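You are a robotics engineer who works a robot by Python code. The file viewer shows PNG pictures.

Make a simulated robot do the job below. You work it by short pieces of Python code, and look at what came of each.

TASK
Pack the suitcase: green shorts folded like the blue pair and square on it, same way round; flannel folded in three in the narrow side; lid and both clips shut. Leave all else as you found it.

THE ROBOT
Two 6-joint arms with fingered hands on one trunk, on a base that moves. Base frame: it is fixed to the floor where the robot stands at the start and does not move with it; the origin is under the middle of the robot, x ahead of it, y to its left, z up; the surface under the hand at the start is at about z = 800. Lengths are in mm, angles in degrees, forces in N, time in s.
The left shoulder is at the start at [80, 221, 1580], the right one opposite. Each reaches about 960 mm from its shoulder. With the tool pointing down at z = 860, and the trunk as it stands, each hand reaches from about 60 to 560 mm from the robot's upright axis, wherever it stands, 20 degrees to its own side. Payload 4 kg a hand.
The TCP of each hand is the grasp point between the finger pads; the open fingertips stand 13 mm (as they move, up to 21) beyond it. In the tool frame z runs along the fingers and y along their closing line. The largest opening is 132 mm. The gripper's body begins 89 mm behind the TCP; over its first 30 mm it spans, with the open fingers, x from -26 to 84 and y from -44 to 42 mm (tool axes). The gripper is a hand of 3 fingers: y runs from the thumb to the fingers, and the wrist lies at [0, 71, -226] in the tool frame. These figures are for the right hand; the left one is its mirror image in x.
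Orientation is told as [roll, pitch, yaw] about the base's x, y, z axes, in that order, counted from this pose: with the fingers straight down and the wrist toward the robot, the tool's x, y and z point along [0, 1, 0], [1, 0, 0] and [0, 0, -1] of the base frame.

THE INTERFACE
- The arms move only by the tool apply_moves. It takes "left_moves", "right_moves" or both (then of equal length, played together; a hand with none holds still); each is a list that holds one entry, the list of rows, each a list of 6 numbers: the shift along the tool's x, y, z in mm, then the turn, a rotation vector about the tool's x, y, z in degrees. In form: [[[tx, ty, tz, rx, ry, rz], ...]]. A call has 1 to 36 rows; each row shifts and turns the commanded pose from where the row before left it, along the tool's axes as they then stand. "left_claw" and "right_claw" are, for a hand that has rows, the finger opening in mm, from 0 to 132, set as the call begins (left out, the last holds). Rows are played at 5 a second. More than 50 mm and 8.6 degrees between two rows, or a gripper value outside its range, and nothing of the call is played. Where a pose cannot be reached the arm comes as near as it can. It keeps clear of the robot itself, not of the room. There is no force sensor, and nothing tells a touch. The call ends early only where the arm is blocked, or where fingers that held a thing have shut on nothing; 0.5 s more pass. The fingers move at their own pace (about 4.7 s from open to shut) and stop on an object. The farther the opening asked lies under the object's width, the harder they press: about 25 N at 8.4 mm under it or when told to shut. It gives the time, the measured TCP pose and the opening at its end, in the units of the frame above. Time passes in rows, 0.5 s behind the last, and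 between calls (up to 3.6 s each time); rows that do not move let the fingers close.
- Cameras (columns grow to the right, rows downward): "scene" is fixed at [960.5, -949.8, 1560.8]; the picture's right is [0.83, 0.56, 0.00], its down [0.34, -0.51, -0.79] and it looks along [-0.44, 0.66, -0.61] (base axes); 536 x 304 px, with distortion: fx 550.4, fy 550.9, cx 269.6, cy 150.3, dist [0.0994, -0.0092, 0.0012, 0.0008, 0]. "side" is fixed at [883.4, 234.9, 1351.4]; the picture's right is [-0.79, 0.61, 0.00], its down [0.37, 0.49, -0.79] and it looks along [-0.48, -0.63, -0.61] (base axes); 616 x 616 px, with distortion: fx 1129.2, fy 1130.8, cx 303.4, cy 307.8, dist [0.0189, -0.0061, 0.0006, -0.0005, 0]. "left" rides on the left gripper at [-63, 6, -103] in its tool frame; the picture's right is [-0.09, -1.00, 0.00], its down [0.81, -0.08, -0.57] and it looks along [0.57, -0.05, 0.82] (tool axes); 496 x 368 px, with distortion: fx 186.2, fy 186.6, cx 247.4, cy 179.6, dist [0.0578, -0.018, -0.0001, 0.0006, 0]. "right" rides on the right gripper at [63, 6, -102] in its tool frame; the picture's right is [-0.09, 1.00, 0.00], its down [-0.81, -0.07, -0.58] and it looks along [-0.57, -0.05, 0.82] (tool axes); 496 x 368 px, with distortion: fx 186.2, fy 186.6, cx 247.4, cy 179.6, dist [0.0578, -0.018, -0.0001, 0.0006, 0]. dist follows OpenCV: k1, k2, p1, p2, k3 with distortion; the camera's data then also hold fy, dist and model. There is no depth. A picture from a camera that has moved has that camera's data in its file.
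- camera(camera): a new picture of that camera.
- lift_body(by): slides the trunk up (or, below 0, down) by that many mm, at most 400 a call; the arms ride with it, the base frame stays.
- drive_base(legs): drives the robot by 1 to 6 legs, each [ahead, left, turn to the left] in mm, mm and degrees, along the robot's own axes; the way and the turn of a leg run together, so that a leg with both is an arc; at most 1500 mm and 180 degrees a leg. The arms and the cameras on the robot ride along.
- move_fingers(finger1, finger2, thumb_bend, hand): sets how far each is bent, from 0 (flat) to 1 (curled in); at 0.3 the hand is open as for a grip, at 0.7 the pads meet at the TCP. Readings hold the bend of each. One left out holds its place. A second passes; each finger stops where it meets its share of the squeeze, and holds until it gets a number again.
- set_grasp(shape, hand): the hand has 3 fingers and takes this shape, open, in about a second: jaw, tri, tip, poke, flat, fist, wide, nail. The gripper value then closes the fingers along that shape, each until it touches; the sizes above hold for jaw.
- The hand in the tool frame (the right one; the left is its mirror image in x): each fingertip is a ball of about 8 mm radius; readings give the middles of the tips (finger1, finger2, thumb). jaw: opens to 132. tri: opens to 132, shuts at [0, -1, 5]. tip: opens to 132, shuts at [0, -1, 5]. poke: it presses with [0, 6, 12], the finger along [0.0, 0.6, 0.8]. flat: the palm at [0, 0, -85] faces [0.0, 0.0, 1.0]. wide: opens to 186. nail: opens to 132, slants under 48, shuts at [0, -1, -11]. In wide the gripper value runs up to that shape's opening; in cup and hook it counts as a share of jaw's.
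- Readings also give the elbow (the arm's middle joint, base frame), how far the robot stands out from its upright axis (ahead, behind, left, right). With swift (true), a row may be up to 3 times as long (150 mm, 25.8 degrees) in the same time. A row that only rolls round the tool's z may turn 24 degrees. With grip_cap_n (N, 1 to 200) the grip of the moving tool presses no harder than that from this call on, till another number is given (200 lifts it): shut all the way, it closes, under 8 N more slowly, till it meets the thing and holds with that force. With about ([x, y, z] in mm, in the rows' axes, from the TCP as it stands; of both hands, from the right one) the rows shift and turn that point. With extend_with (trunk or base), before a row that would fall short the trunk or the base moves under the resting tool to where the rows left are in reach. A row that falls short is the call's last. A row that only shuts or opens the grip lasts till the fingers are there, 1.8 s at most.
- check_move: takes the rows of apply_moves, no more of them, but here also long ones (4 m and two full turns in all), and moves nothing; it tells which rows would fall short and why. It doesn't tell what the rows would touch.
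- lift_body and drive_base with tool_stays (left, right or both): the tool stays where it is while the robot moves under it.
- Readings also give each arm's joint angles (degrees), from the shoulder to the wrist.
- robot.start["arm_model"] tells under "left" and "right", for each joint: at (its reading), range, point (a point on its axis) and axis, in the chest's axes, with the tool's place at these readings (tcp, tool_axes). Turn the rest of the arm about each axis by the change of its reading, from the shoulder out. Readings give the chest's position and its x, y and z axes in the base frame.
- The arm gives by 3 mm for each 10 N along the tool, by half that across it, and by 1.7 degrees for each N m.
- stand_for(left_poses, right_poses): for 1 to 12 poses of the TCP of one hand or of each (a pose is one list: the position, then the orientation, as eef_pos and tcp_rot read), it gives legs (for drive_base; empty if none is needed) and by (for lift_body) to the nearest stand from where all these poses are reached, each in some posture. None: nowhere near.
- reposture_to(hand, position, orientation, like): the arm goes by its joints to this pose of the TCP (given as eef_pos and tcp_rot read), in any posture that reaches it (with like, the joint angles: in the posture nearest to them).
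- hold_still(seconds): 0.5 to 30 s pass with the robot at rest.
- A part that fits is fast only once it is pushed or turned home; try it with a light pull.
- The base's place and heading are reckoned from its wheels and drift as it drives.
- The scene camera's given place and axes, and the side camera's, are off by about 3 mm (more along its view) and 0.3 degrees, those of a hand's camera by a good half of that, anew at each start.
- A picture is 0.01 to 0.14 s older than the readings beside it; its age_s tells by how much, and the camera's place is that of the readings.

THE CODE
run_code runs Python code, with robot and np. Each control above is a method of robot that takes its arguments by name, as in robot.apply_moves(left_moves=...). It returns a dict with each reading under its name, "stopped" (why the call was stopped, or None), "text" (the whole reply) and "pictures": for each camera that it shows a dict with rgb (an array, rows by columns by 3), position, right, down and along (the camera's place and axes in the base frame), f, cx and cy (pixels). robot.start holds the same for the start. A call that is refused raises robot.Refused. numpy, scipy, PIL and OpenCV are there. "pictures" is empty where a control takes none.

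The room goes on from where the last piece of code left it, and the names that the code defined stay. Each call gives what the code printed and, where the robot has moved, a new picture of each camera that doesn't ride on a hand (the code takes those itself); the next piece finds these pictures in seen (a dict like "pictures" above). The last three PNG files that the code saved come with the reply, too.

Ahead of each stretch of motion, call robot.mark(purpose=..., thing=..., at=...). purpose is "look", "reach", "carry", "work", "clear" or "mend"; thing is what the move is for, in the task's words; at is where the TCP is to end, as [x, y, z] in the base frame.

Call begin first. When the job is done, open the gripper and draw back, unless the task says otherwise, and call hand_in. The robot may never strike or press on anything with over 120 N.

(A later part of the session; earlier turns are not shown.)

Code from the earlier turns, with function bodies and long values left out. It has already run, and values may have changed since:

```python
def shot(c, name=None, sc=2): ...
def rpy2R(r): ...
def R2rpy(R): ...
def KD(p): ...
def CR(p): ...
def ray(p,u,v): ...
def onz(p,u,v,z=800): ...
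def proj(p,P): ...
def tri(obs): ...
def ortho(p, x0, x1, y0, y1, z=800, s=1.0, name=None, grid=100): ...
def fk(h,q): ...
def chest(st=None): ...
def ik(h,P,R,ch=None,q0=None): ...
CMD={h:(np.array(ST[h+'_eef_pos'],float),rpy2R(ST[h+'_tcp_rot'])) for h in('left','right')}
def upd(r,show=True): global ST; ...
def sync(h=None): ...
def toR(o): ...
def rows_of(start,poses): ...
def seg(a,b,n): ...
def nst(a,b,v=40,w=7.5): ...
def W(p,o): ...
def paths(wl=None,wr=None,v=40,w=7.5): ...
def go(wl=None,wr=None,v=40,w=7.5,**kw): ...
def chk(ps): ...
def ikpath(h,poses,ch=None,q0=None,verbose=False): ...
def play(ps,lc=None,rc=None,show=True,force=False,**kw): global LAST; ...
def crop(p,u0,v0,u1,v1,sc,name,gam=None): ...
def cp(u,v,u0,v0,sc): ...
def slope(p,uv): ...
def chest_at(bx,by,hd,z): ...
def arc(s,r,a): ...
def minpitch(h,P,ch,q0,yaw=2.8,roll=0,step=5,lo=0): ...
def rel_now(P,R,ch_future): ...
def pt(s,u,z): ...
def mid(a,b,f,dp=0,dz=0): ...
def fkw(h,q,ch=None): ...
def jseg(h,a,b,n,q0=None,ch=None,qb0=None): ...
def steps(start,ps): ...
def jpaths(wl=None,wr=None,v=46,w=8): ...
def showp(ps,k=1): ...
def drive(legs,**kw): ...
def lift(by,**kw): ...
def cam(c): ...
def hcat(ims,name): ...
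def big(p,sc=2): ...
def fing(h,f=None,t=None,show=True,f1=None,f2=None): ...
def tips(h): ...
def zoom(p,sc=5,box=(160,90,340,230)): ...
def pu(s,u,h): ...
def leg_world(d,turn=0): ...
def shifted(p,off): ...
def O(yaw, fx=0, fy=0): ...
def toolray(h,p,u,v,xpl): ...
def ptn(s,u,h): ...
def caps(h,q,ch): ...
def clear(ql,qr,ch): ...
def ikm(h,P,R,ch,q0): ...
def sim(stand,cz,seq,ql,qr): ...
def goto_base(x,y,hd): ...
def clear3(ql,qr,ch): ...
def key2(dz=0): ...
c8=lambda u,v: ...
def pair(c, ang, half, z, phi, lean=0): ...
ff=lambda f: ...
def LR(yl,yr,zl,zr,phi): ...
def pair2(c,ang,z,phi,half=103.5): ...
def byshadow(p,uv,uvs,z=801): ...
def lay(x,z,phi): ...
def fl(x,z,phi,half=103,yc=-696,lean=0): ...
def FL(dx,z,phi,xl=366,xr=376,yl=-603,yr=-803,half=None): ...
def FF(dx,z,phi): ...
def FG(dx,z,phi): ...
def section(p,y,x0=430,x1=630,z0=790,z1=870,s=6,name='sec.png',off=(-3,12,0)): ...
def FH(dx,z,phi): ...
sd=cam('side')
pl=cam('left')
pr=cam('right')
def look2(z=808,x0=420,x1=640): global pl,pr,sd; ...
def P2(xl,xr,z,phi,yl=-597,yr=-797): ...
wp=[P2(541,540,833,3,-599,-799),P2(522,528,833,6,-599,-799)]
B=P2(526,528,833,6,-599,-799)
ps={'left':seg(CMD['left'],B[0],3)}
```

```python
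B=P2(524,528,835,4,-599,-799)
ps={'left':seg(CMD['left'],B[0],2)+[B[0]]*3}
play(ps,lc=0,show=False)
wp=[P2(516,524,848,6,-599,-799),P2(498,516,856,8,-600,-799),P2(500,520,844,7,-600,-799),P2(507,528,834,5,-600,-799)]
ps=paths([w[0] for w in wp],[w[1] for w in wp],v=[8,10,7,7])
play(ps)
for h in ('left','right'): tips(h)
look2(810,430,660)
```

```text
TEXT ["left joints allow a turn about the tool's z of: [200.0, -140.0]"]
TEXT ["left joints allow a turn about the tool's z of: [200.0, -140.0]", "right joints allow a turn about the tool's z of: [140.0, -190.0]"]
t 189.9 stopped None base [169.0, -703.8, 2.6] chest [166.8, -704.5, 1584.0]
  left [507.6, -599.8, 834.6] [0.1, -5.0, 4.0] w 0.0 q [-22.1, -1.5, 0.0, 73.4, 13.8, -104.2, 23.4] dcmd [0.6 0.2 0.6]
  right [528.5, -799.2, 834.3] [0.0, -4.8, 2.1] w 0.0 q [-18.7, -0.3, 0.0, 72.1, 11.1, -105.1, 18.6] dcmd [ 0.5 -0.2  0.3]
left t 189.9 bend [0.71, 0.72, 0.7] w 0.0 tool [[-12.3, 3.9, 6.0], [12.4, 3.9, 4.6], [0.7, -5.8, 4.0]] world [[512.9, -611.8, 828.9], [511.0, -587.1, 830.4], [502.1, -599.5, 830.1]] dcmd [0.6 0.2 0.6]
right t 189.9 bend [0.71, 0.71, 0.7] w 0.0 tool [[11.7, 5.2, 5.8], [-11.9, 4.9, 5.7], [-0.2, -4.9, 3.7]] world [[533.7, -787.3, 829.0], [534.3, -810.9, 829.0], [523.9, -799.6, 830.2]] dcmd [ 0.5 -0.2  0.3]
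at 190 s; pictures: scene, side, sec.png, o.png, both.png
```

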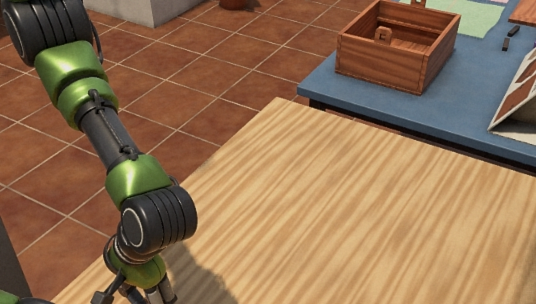

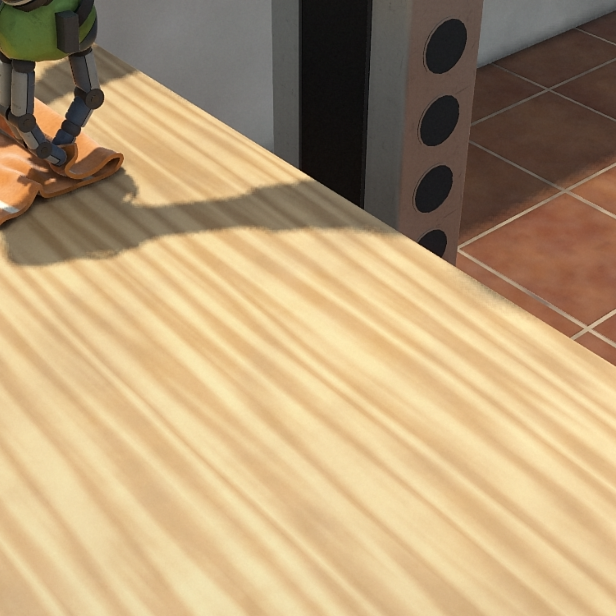

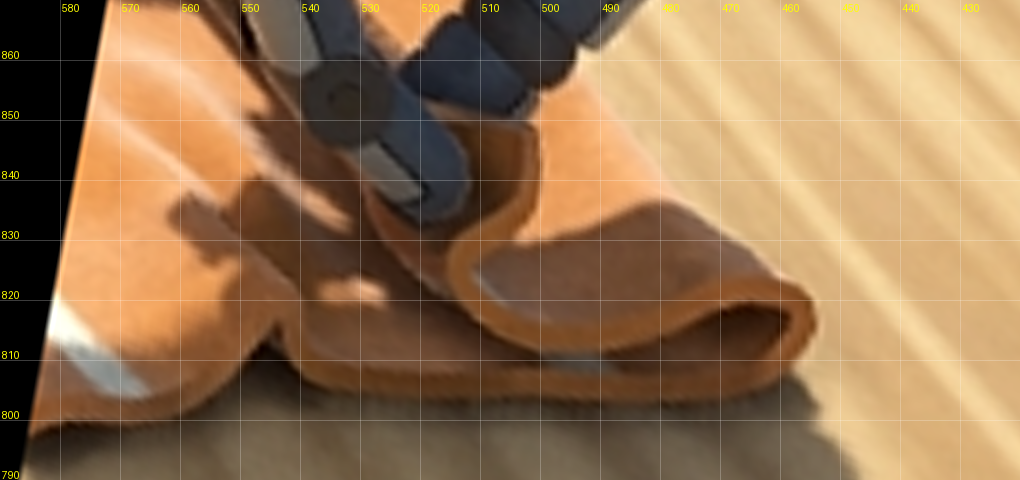

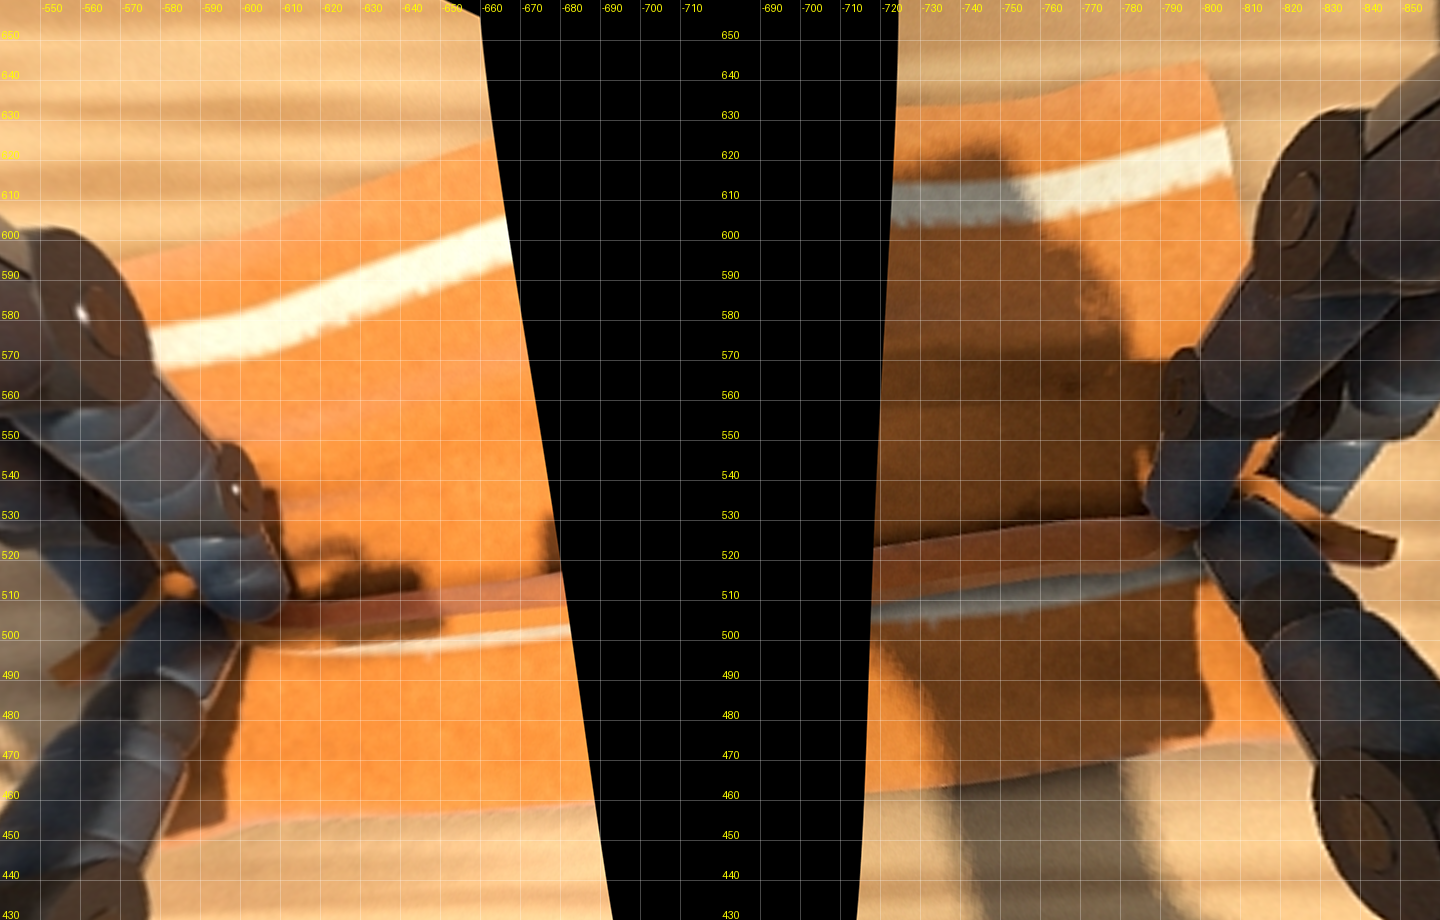

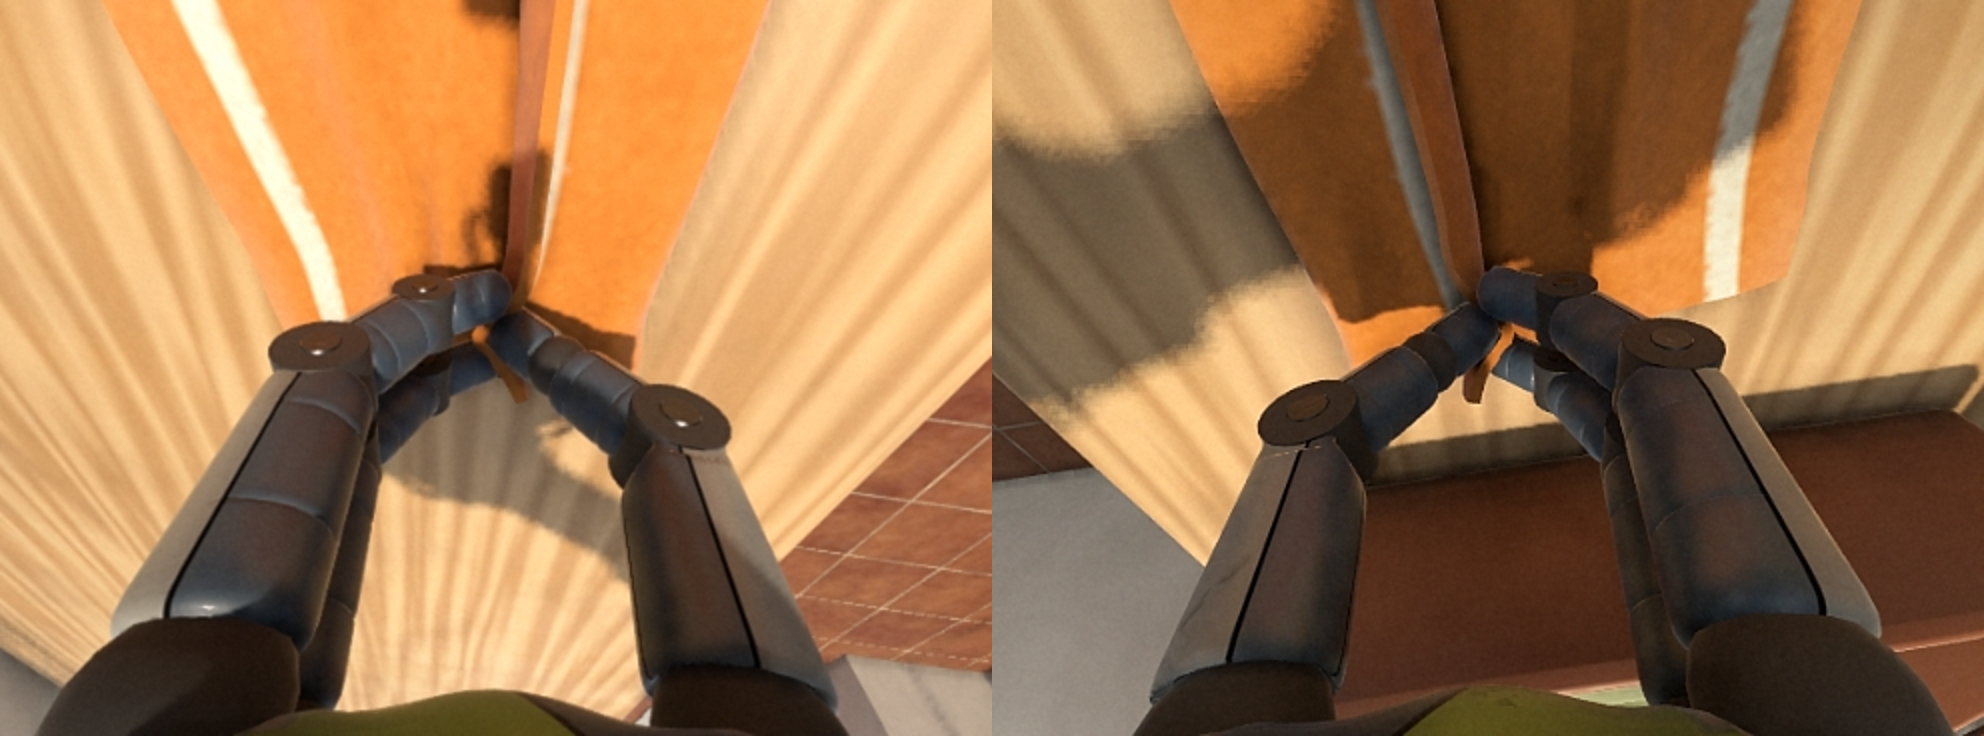

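```python
def P3(l,r,z,phi,al=4,ar=2.2): return W([l[0],l[1],z],[0,-phi,al]),W([r[0],r[1],z],[0,-phi,ar])
robot.mark(purpose='reach',thing='flannel',at=[614,-678,842])
wp=[P3((515,-600),(536,-799),834,4),P3((545,-597),(566,-795),834,3),P3((562,-592),(592,-788),842,2,7,6),P3((590,-582),(634,-777),842,1,10,9)]
ps=paths([w[0] for w in wp],[w[1] for w in wp],v=[3,10,16,20])
play(ps,lc=31,rc=31)
for h in ('left','right'): tips(h)
def look3(z=808,x0=430,x1=680):
    global sd,pl,pr
    sd=cam('side'); section(sd,-583,420,590,off=(-3,12,0))
    pl=cam('left'); pr=cam('right')
    a=ortho(pl,x0,x1,-720,-520,z=z,s=3.6,grid=10); b=ortho(pr,x0,x1,-860,-660,z=z,s=3.6,grid=10)
    hcat([a,b],'o.png'); hcat([big(pl,2),big(pr,2)],'both.png')
look3(807)
```

```text
TEXT ["left joints allow a turn about the tool's z of: [200.0, -150.0]", "right joints allow a turn about the tool's z of: [160.0, -180.0]"]
t 192.9 stopped None base [169.0, -703.8, 2.6] chest [167.6, -704.2, 1584.0]
  left [590.4, -581.6, 842.7] [-0.1, -1.1, 10.0] w 32.7 q [-14.3, 12.9, 0.0, 56.4, 14.2, -105.5, 21.4] dcmd [0.4 0.4 0.7]
  right [634.0, -776.8, 842.2] [-0.2, -1.0, 8.9] w 31.4 q [-17.1, 22.7, 0.0, 41.6, 6.5, -102.7, 9.7] dcmd [0.  0.2 0.2]
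left t 192.9 bend [0.61, 0.61, 0.6] w 32.7 tool [[-11.3, 24.5, 4.9], [11.5, 23.8, 4.8], [-0.1, -25.9, 3.5]] world [[616.6, -588.5, 838.3], [611.9, -566.1, 838.3], [565.0, -586.2, 838.7]] dcmd [0.4 0.4 0.7]
right t 192.9 bend [0.6, 0.6, 0.6] w 31.4 tool [[12.5, 23.9, 6.1], [-11.8, 24.1, 5.1], [-0.3, -25.2, 3.7]] world [[655.8, -760.8, 836.5], [659.7, -784.7, 837.6], [609.2, -781.0, 838.1]] dcmd [0.  0.2 0.2]
at 193 s; pictures: scene, side, sec.png, o.png, both.png
```

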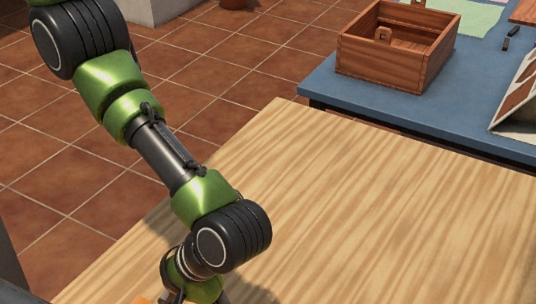

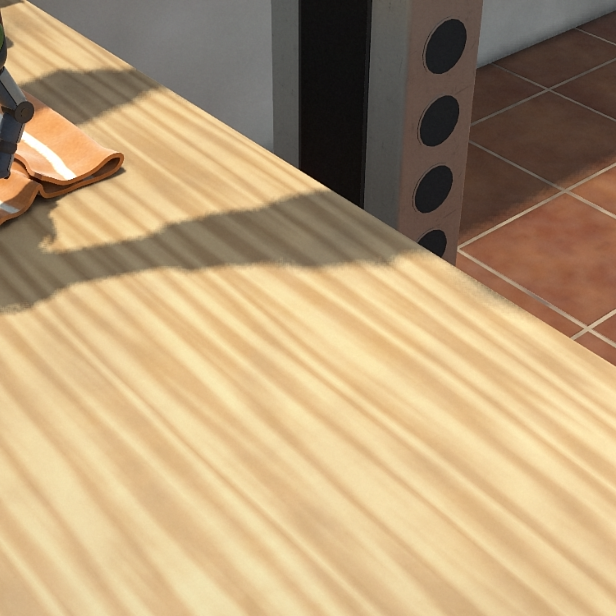

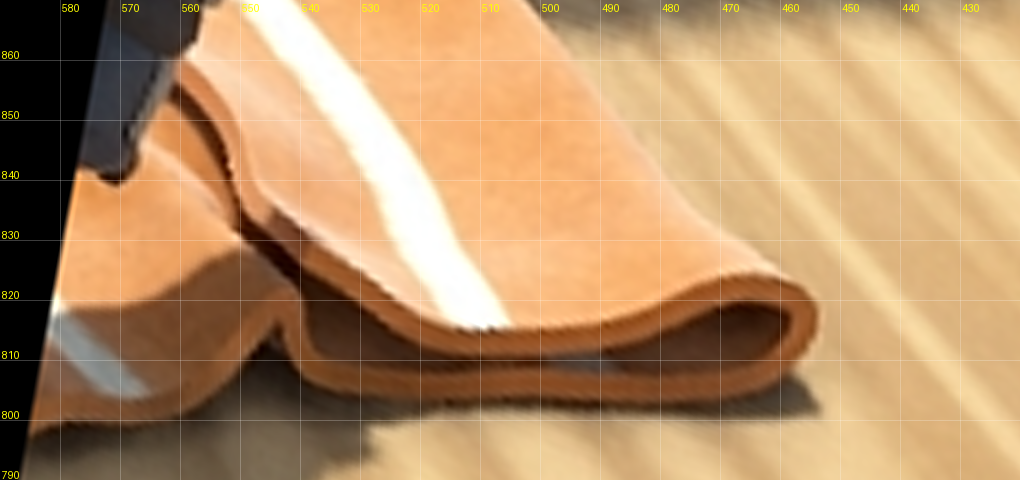

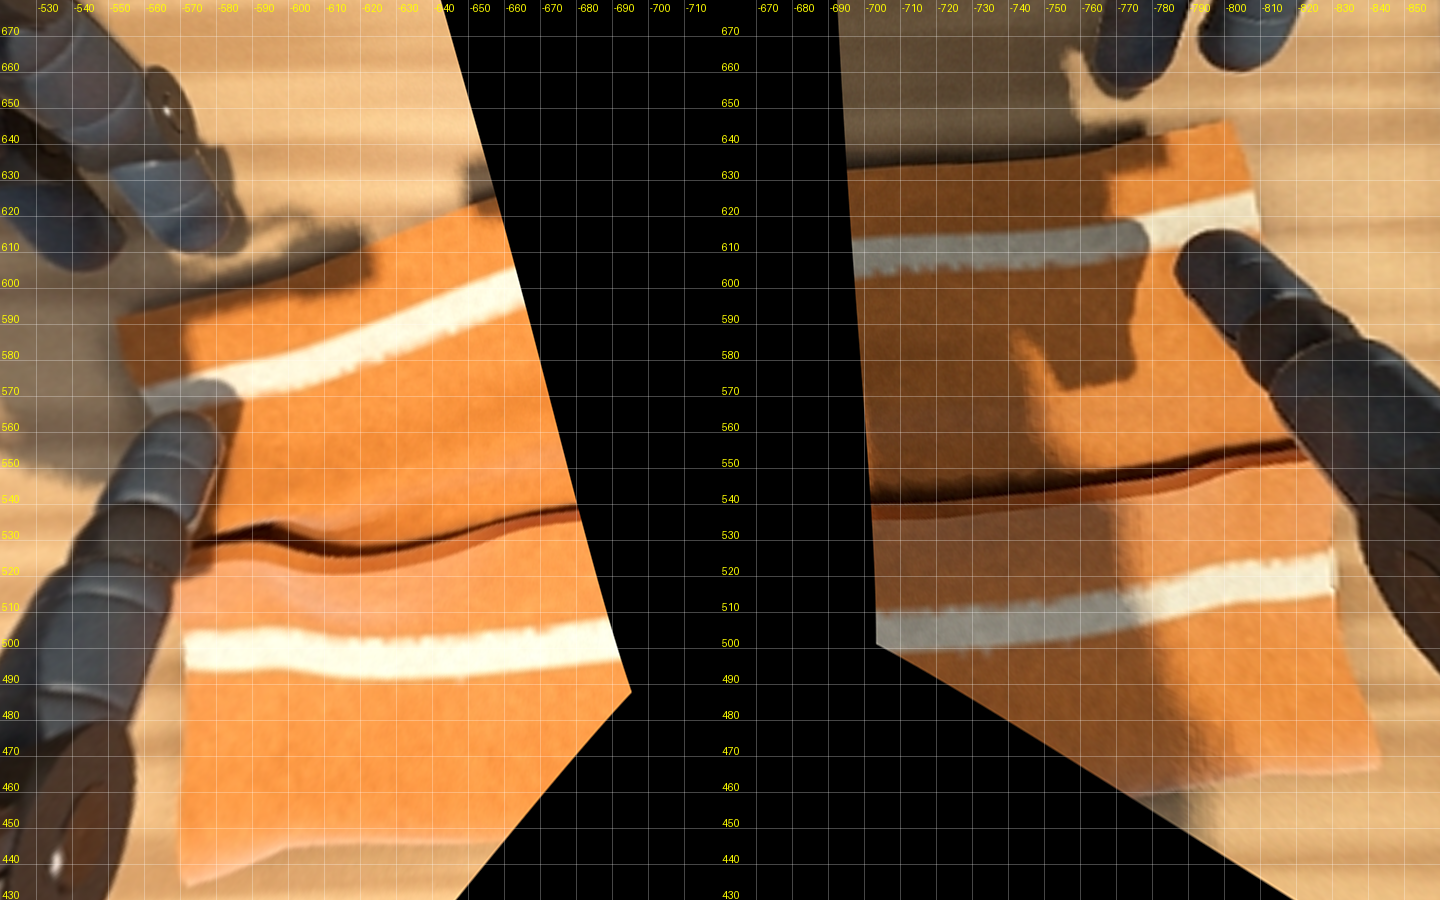

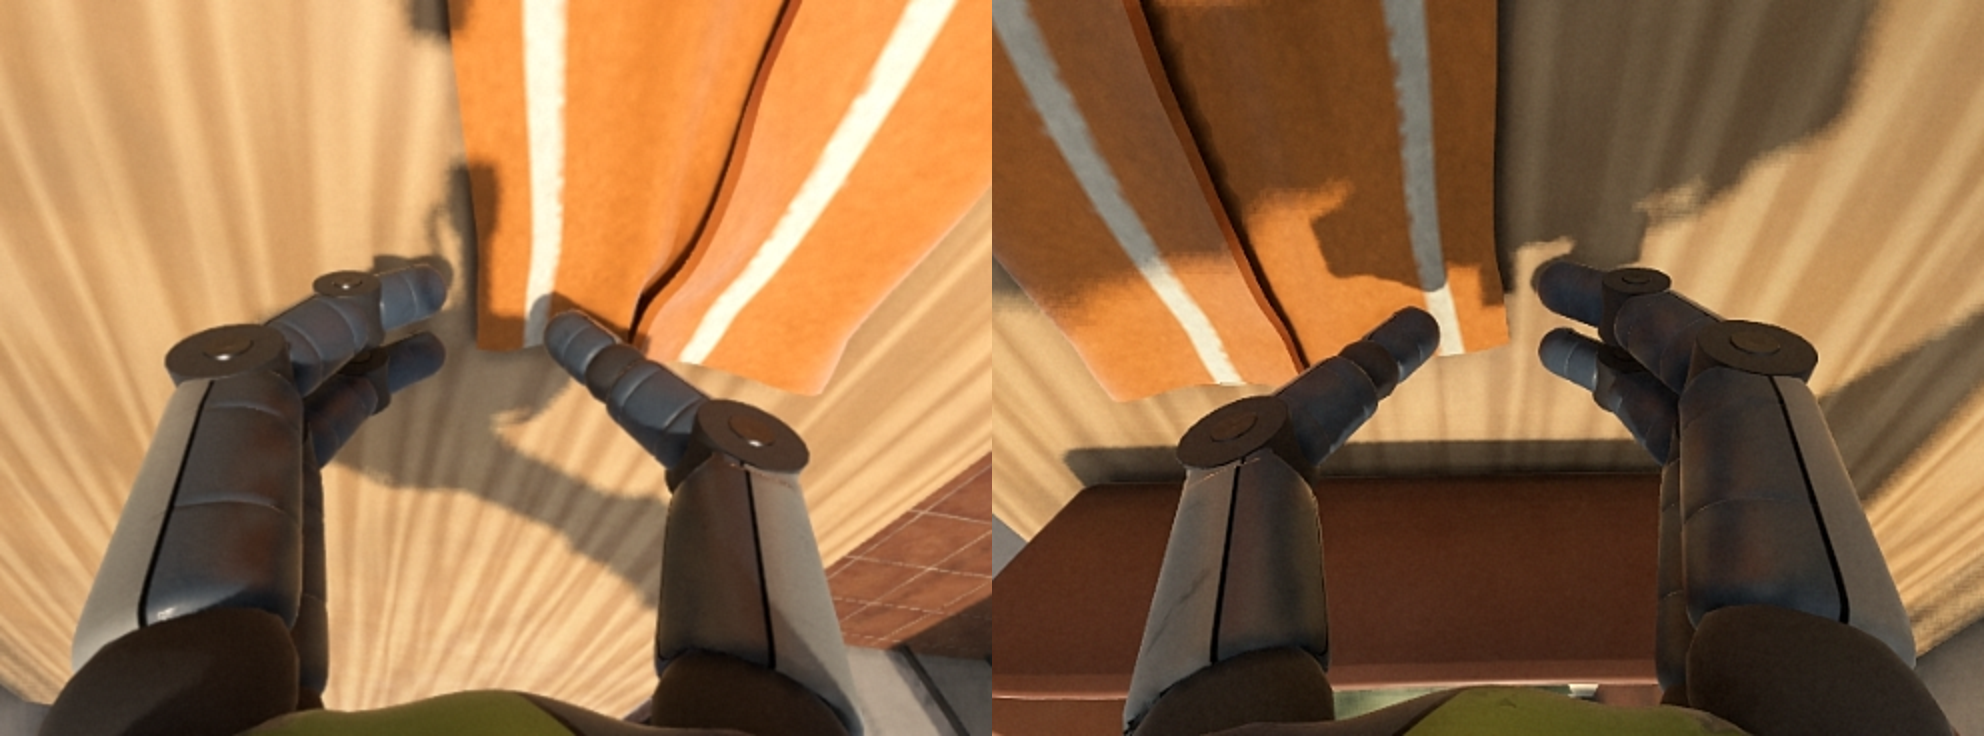

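```python
wp=[P3((593,-582),(635,-776),826,0.5,10,9),P3((593,-582),(635,-776),815.5,-0.3,10,9)]
ps=paths([w[0] for w in wp],[w[1] for w in wp],v=[16,6])
play(ps,show=False)
B=P3((579,-584.5),(621,-778),815.5,-0.3,10,9)
ps={'left':seg(CMD['left'],B[0],5)+[B[0]]*2,'right':seg(CMD['right'],B[1],5)+[B[1]]*2}
play(ps,lc=0,rc=0)
for h in ('left','right'): tips(h)
pl=cam('left'); pr=cam('right'); hcat([big(pl,2),big(pr,2)],'both.png')
```

```text
NOT PLAYED right [0.  0.  0.  3.5]
Traceback (most recent call last):
  File "code90", line 4, in <module>
    play(ps,show=False)
    ~~~~^^^^^^^^^^^^^^^
  File "code5", line 9, in play
    if es.max()>1.0: print('NOT PLAYED',h,es.round(1)); raise RuntimeError('reach')
                                                        ^^^^^^^^^^^^^^^^^^^^^^^^^^^
RuntimeError: reach
at 193 s; pictures: none, as the robot has not moved
```

```python
lift(-18)
wp=[P3((593,-582),(635,-776),815.5,-0.8,10,9)]
ps=paths([w[0] for w in wp],[w[1] for w in wp],v=[5])
play(ps,show=False)
B=P3((579,-584.5),(621,-778),815.5,-0.8,10,9)
ps={'left':seg(CMD['left'],B[0],5)+[B[0]]*2,'right':seg(CMD['right'],B[1],5)+[B[1]]*2}
play(ps,lc=0,rc=0)
for h in ('left','right'): tips(h)
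pl=cam('left'); pr=cam('right'); hcat([big(pl,2),big(pr,2)],'both.png')
```

```text
t 193.7 stopped None base [169.0, -703.8, 2.6] chest [168.1, -704.2, 1566.0]
  left [591.0, -581.4, 824.7] [0.0, -1.1, 10.0] w 32.7 q [-14.3, 13.0, 0.0, 56.4, 14.2, -105.5, 21.4] dcmd [0. 0. 0.]
  right [634.2, -776.8, 824.2] [-0.2, -1.0, 8.9] w 31.4 q [-17.1, 22.6, 0.0, 41.7, 6.5, -102.7, 9.7] dcmd [0. 0. 0.]
TEXT ["left joints allow a turn about the tool's z of: [200.0, -150.0]", "right joints allow a turn about the tool's z of: [160.0, -180.0]"]
TEXT ["left joints allow a turn about the tool's z of: [200.0, -150.0]", "right joints allow a turn about the tool's z of: [160.0, -180.0]"]
t 196.7 stopped None base [169.0, -703.8, 2.6] chest [167.1, -704.2, 1566.3]
  left [579.3, -585.1, 816.9] [-0.2, 0.9, 10.0] w 0.0 q [-14.7, 13.5, 0.0, 53.5, 15.0, -105.1, 21.2] dcmd [ 0.3 -0.6  1.4]
  right [621.5, -778.5, 816.5] [0.0, 0.7, 8.9] w 0.0 q [-17.1, 23.0, 0.0, 39.1, 7.0, -102.1, 9.4] dcmd [ 0.5 -0.5  1. ]
left t 196.7 bend [0.71, 0.71, 0.7] w 0.0 tool [[-11.2, 6.0, 6.5], [11.9, 5.2, 5.8], [-0.2, -9.9, 5.5]] world [[587.1, -595.1, 810.3], [582.3, -572.5, 811.0], [569.5, -587.0, 811.6]] dcmd [ 0.3 -0.6  1.4]
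right t 196.7 bend [0.71, 0.71, 0.7] w 0.0 tool [[12.3, 4.3, 6.1], [-11.5, 5.0, 4.7], [-0.7, -10.1, 3.8]] world [[623.8, -765.7, 810.3], [628.2, -789.1, 811.7], [611.6, -780.8, 812.8]] dcmd [ 0.5 -0.5  1. ]
at 197 s; pictures: scene, side, both.png
```

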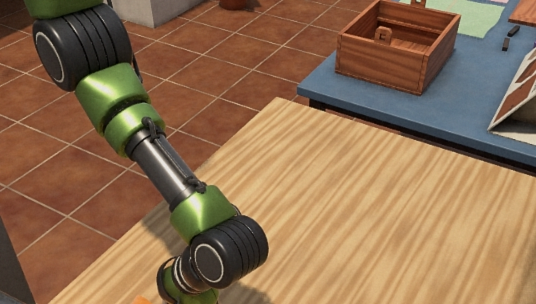

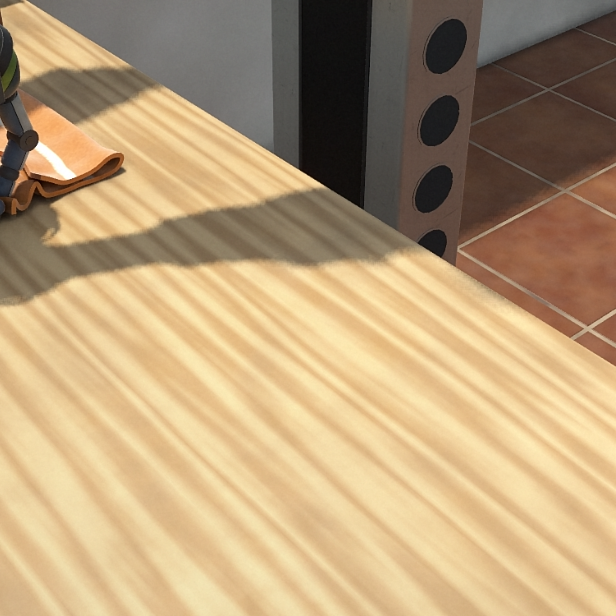

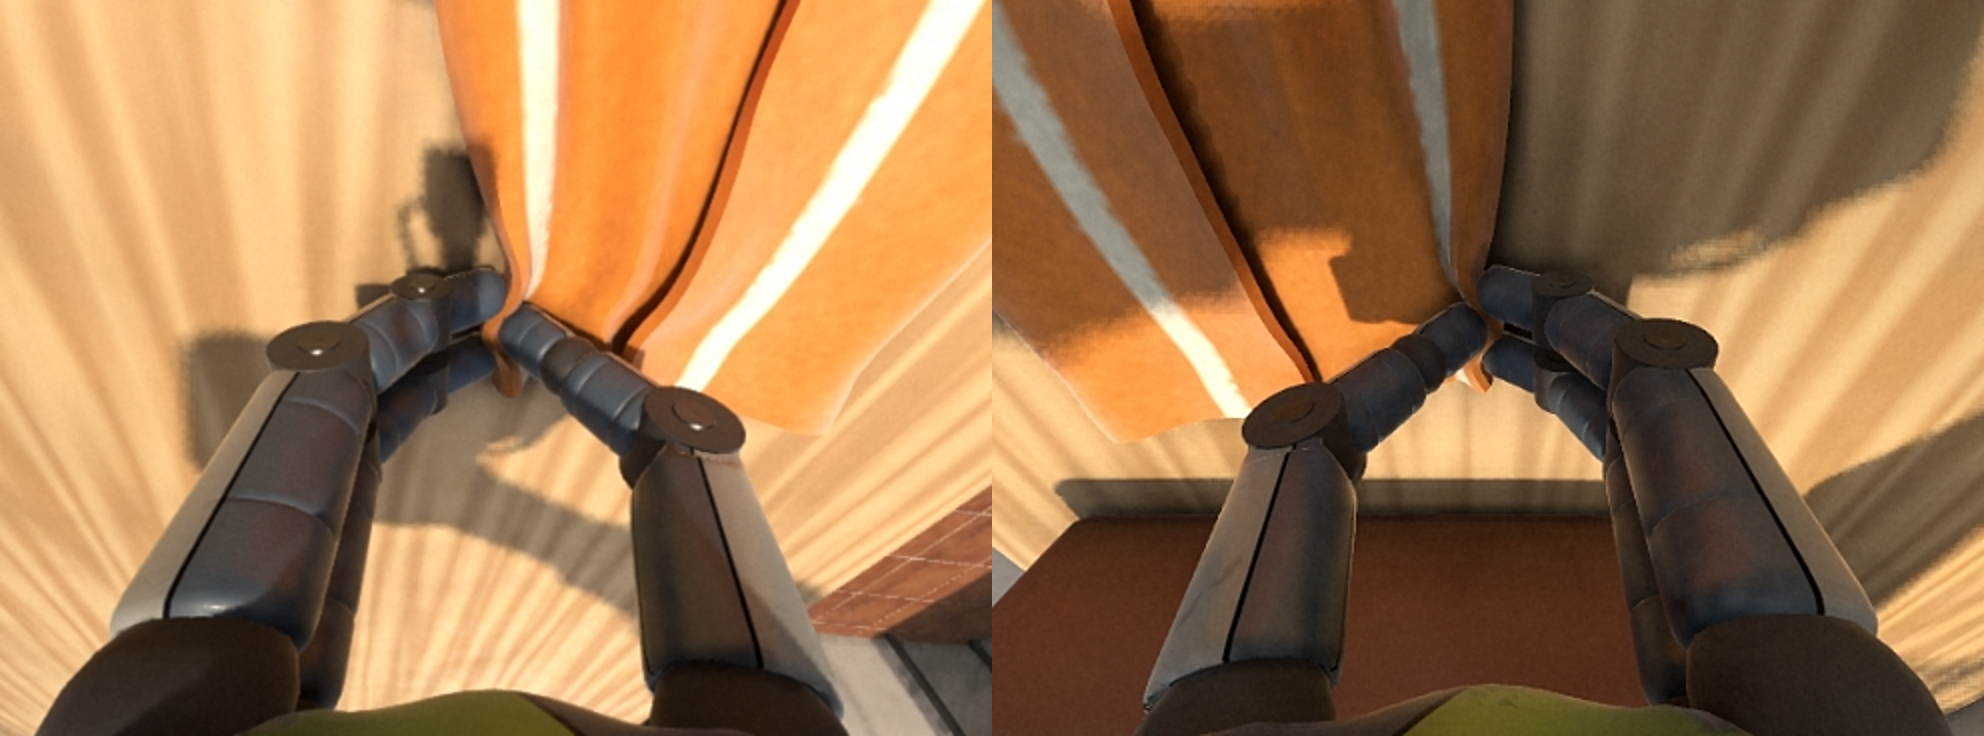

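```python
robot.mark(purpose='work',thing='flannel',at=[600,-694,850])
wp=[P3((586,-586),(622,-780),822,0,9,8),P3((614,-592),(628,-789),824,1,4.5,4.5),P3((603,-593),(617,-790),848,5,4.5,4.5)]
ps=paths([w[0] for w in wp],[w[1] for w in wp],v=[7,10,12])
play(ps)
look3(810)
```

```text
TEXT ["left joints allow a turn about the tool's z of: [200.0, -150.0]", "right joints allow a turn about the tool's z of: [160.0, -190.0]"]
t 199.1 stopped None base [169.0, -703.8, 2.6] chest [167.1, -704.5, 1566.3]
  left [602.7, -592.6, 848.2] [0.0, -4.9, 4.4] w 0.0 q [-16.8, 11.2, 0.0, 63.7, 11.3, -108.1, 19.3] dcmd [-0.3  0.4  0.2]
  right [617.1, -790.7, 848.2] [0.1, -5.2, 4.5] w 0.0 q [-15.8, 11.8, 0.0, 62.9, 8.2, -108.5, 13.8] dcmd [ 0.1 -0.7  0.2]
at 199 s; pictures: scene, side, sec.png, o.png, both.png
```

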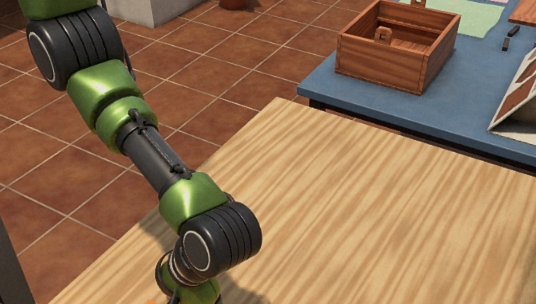

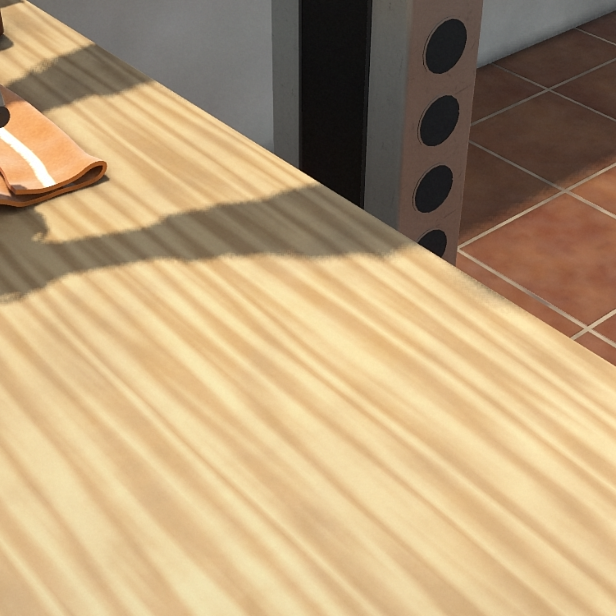

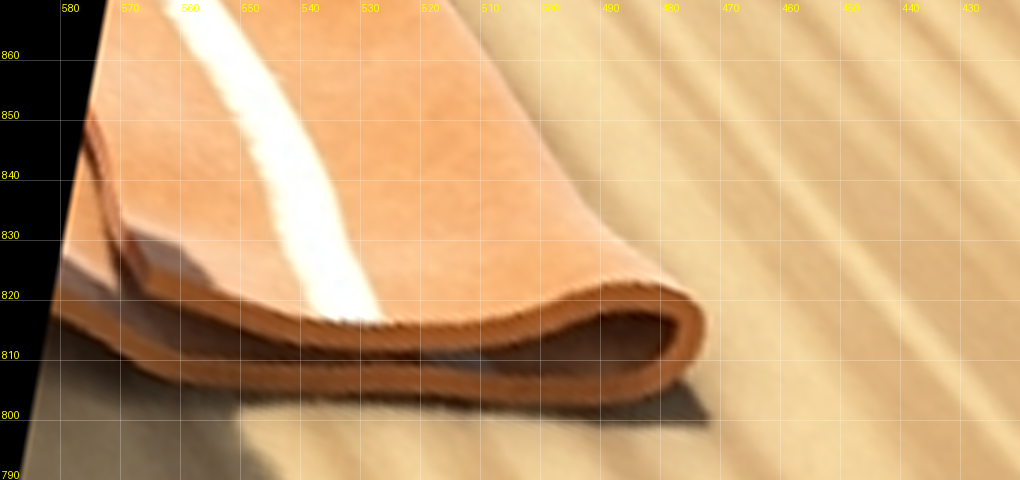

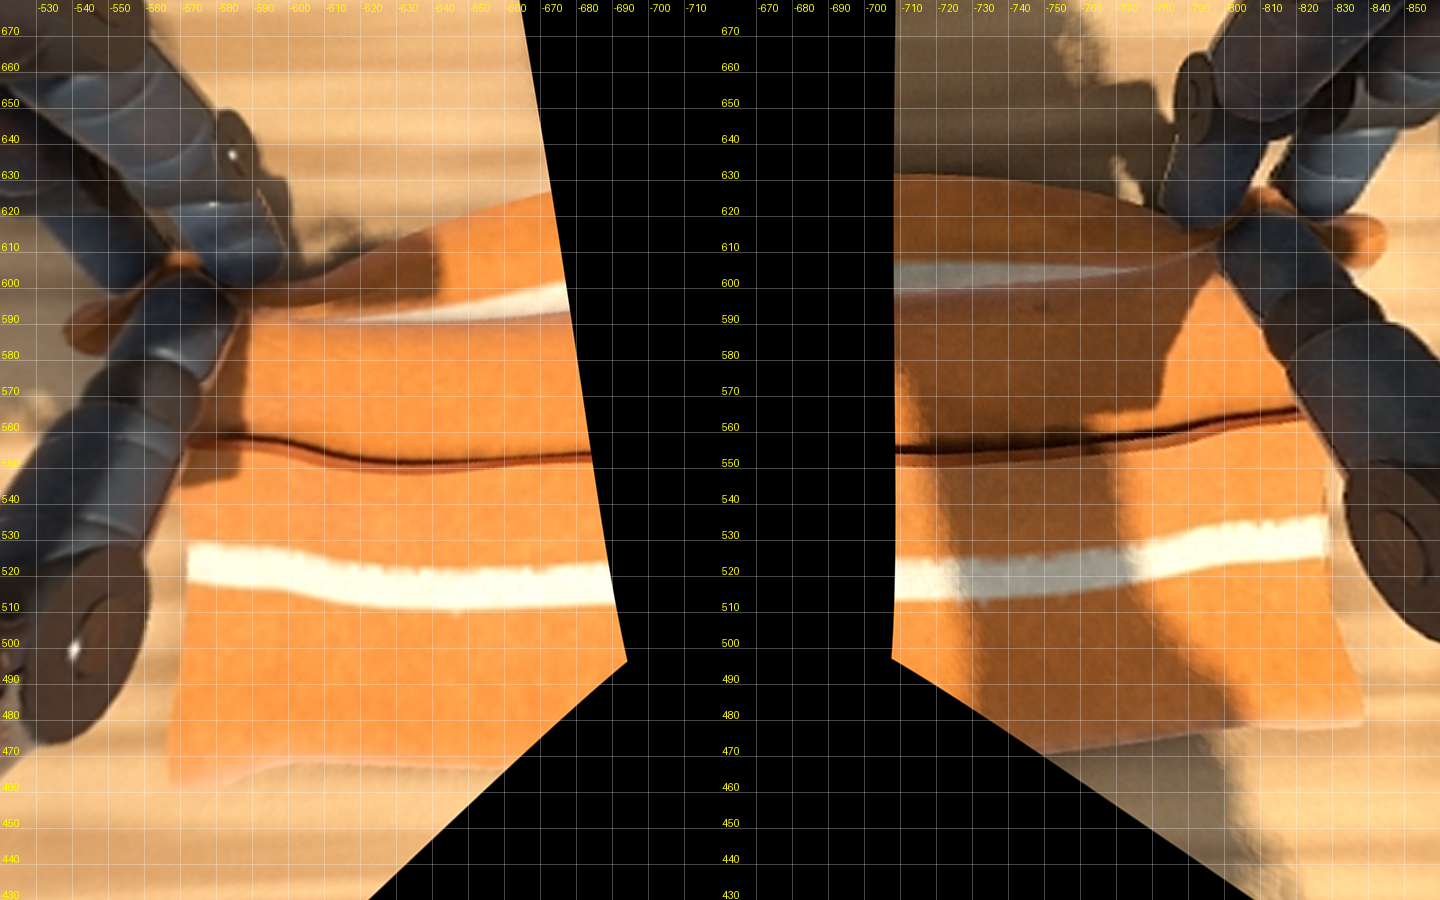

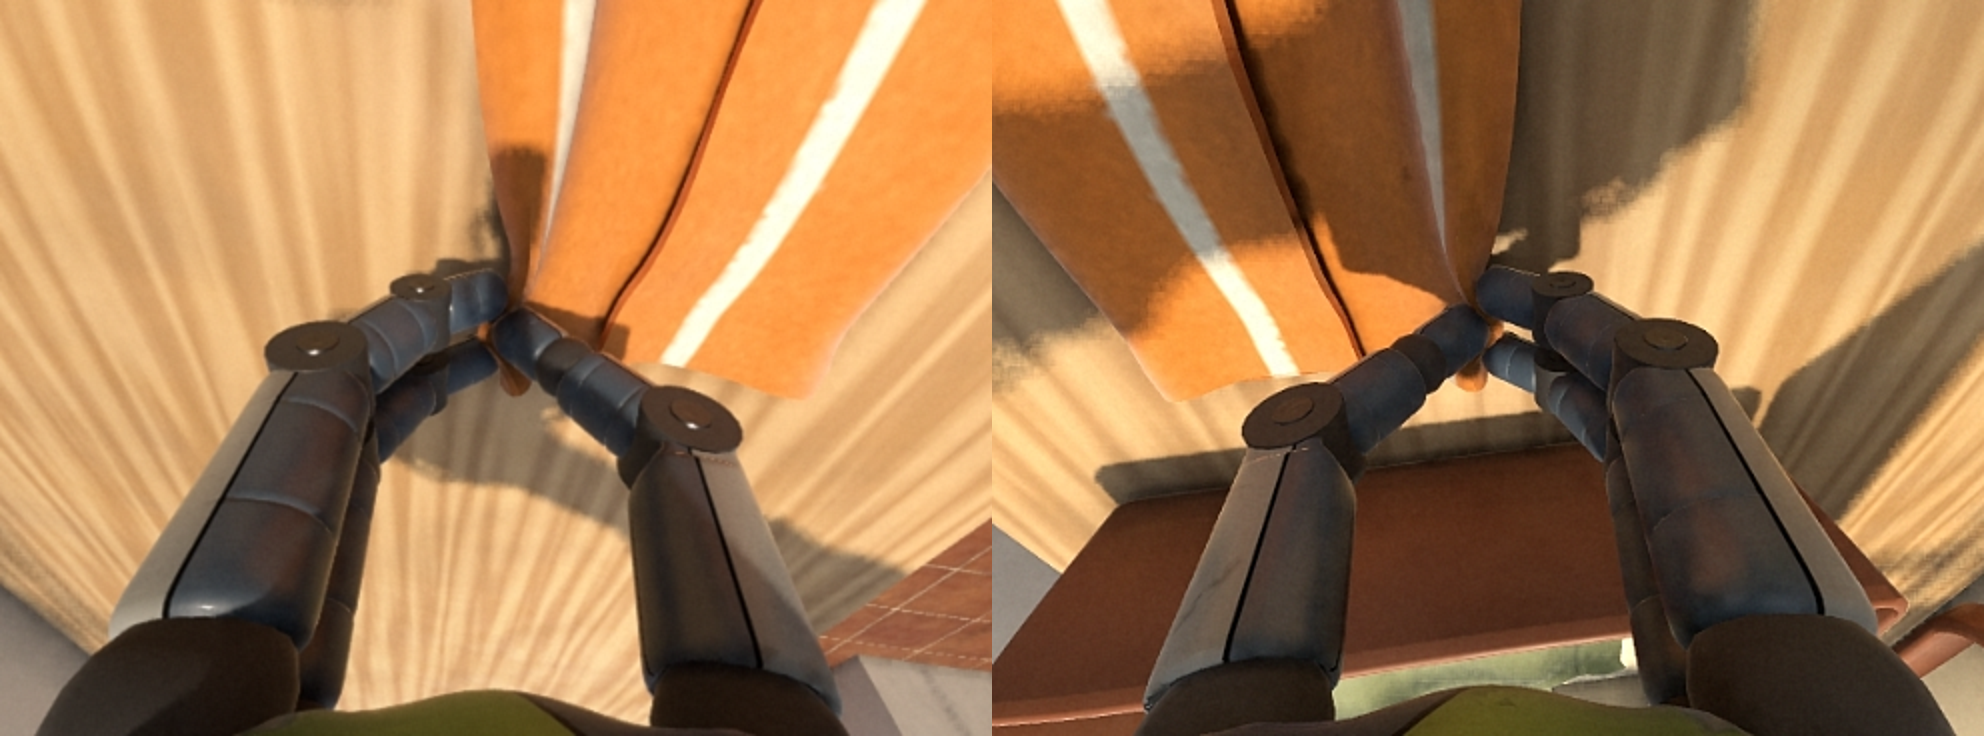

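```python
wp=[P3((587,-595),(599,-793),862,9,4,4),P3((567,-597),(577,-795),867,13,3.5,3.5),P3((548,-599),(556,-797),859,17,3,3),P3((534,-601),(540,-799),846,20,2.5,2.5)]
ps=paths([w[0] for w in wp],[w[1] for w in wp],v=[12,12,12,10])
robot.mark(purpose='work',thing='flannel',at=[535,-700,838])
play(ps)
look3(815,430,620)
```

```text
TEXT ["left joints allow a turn about the tool's z of: [200.0, -130.0]", "right joints allow a turn about the tool's z of: [140.0, -200.0]"]
t 201.4 stopped None base [169.0, -703.8, 2.6] chest [165.1, -704.6, 1566.3]
  left [533.5, -600.9, 846.4] [0.0, -20.0, 2.3] w 0.0 q [-25.1, -8.2, 0.0, 86.4, 8.4, -96.4, 24.7] dcmd [-0.5  0.1  0.4]
  right [539.6, -799.7, 846.6] [0.4, -20.0, 2.4] w 0.0 q [-21.3, -9.8, 0.0, 87.9, 7.4, -96.8, 20.6] dcmd [-0.4 -0.7  0.6]
at 201 s; pictures: scene, side, sec.png, o.png, both.png
```

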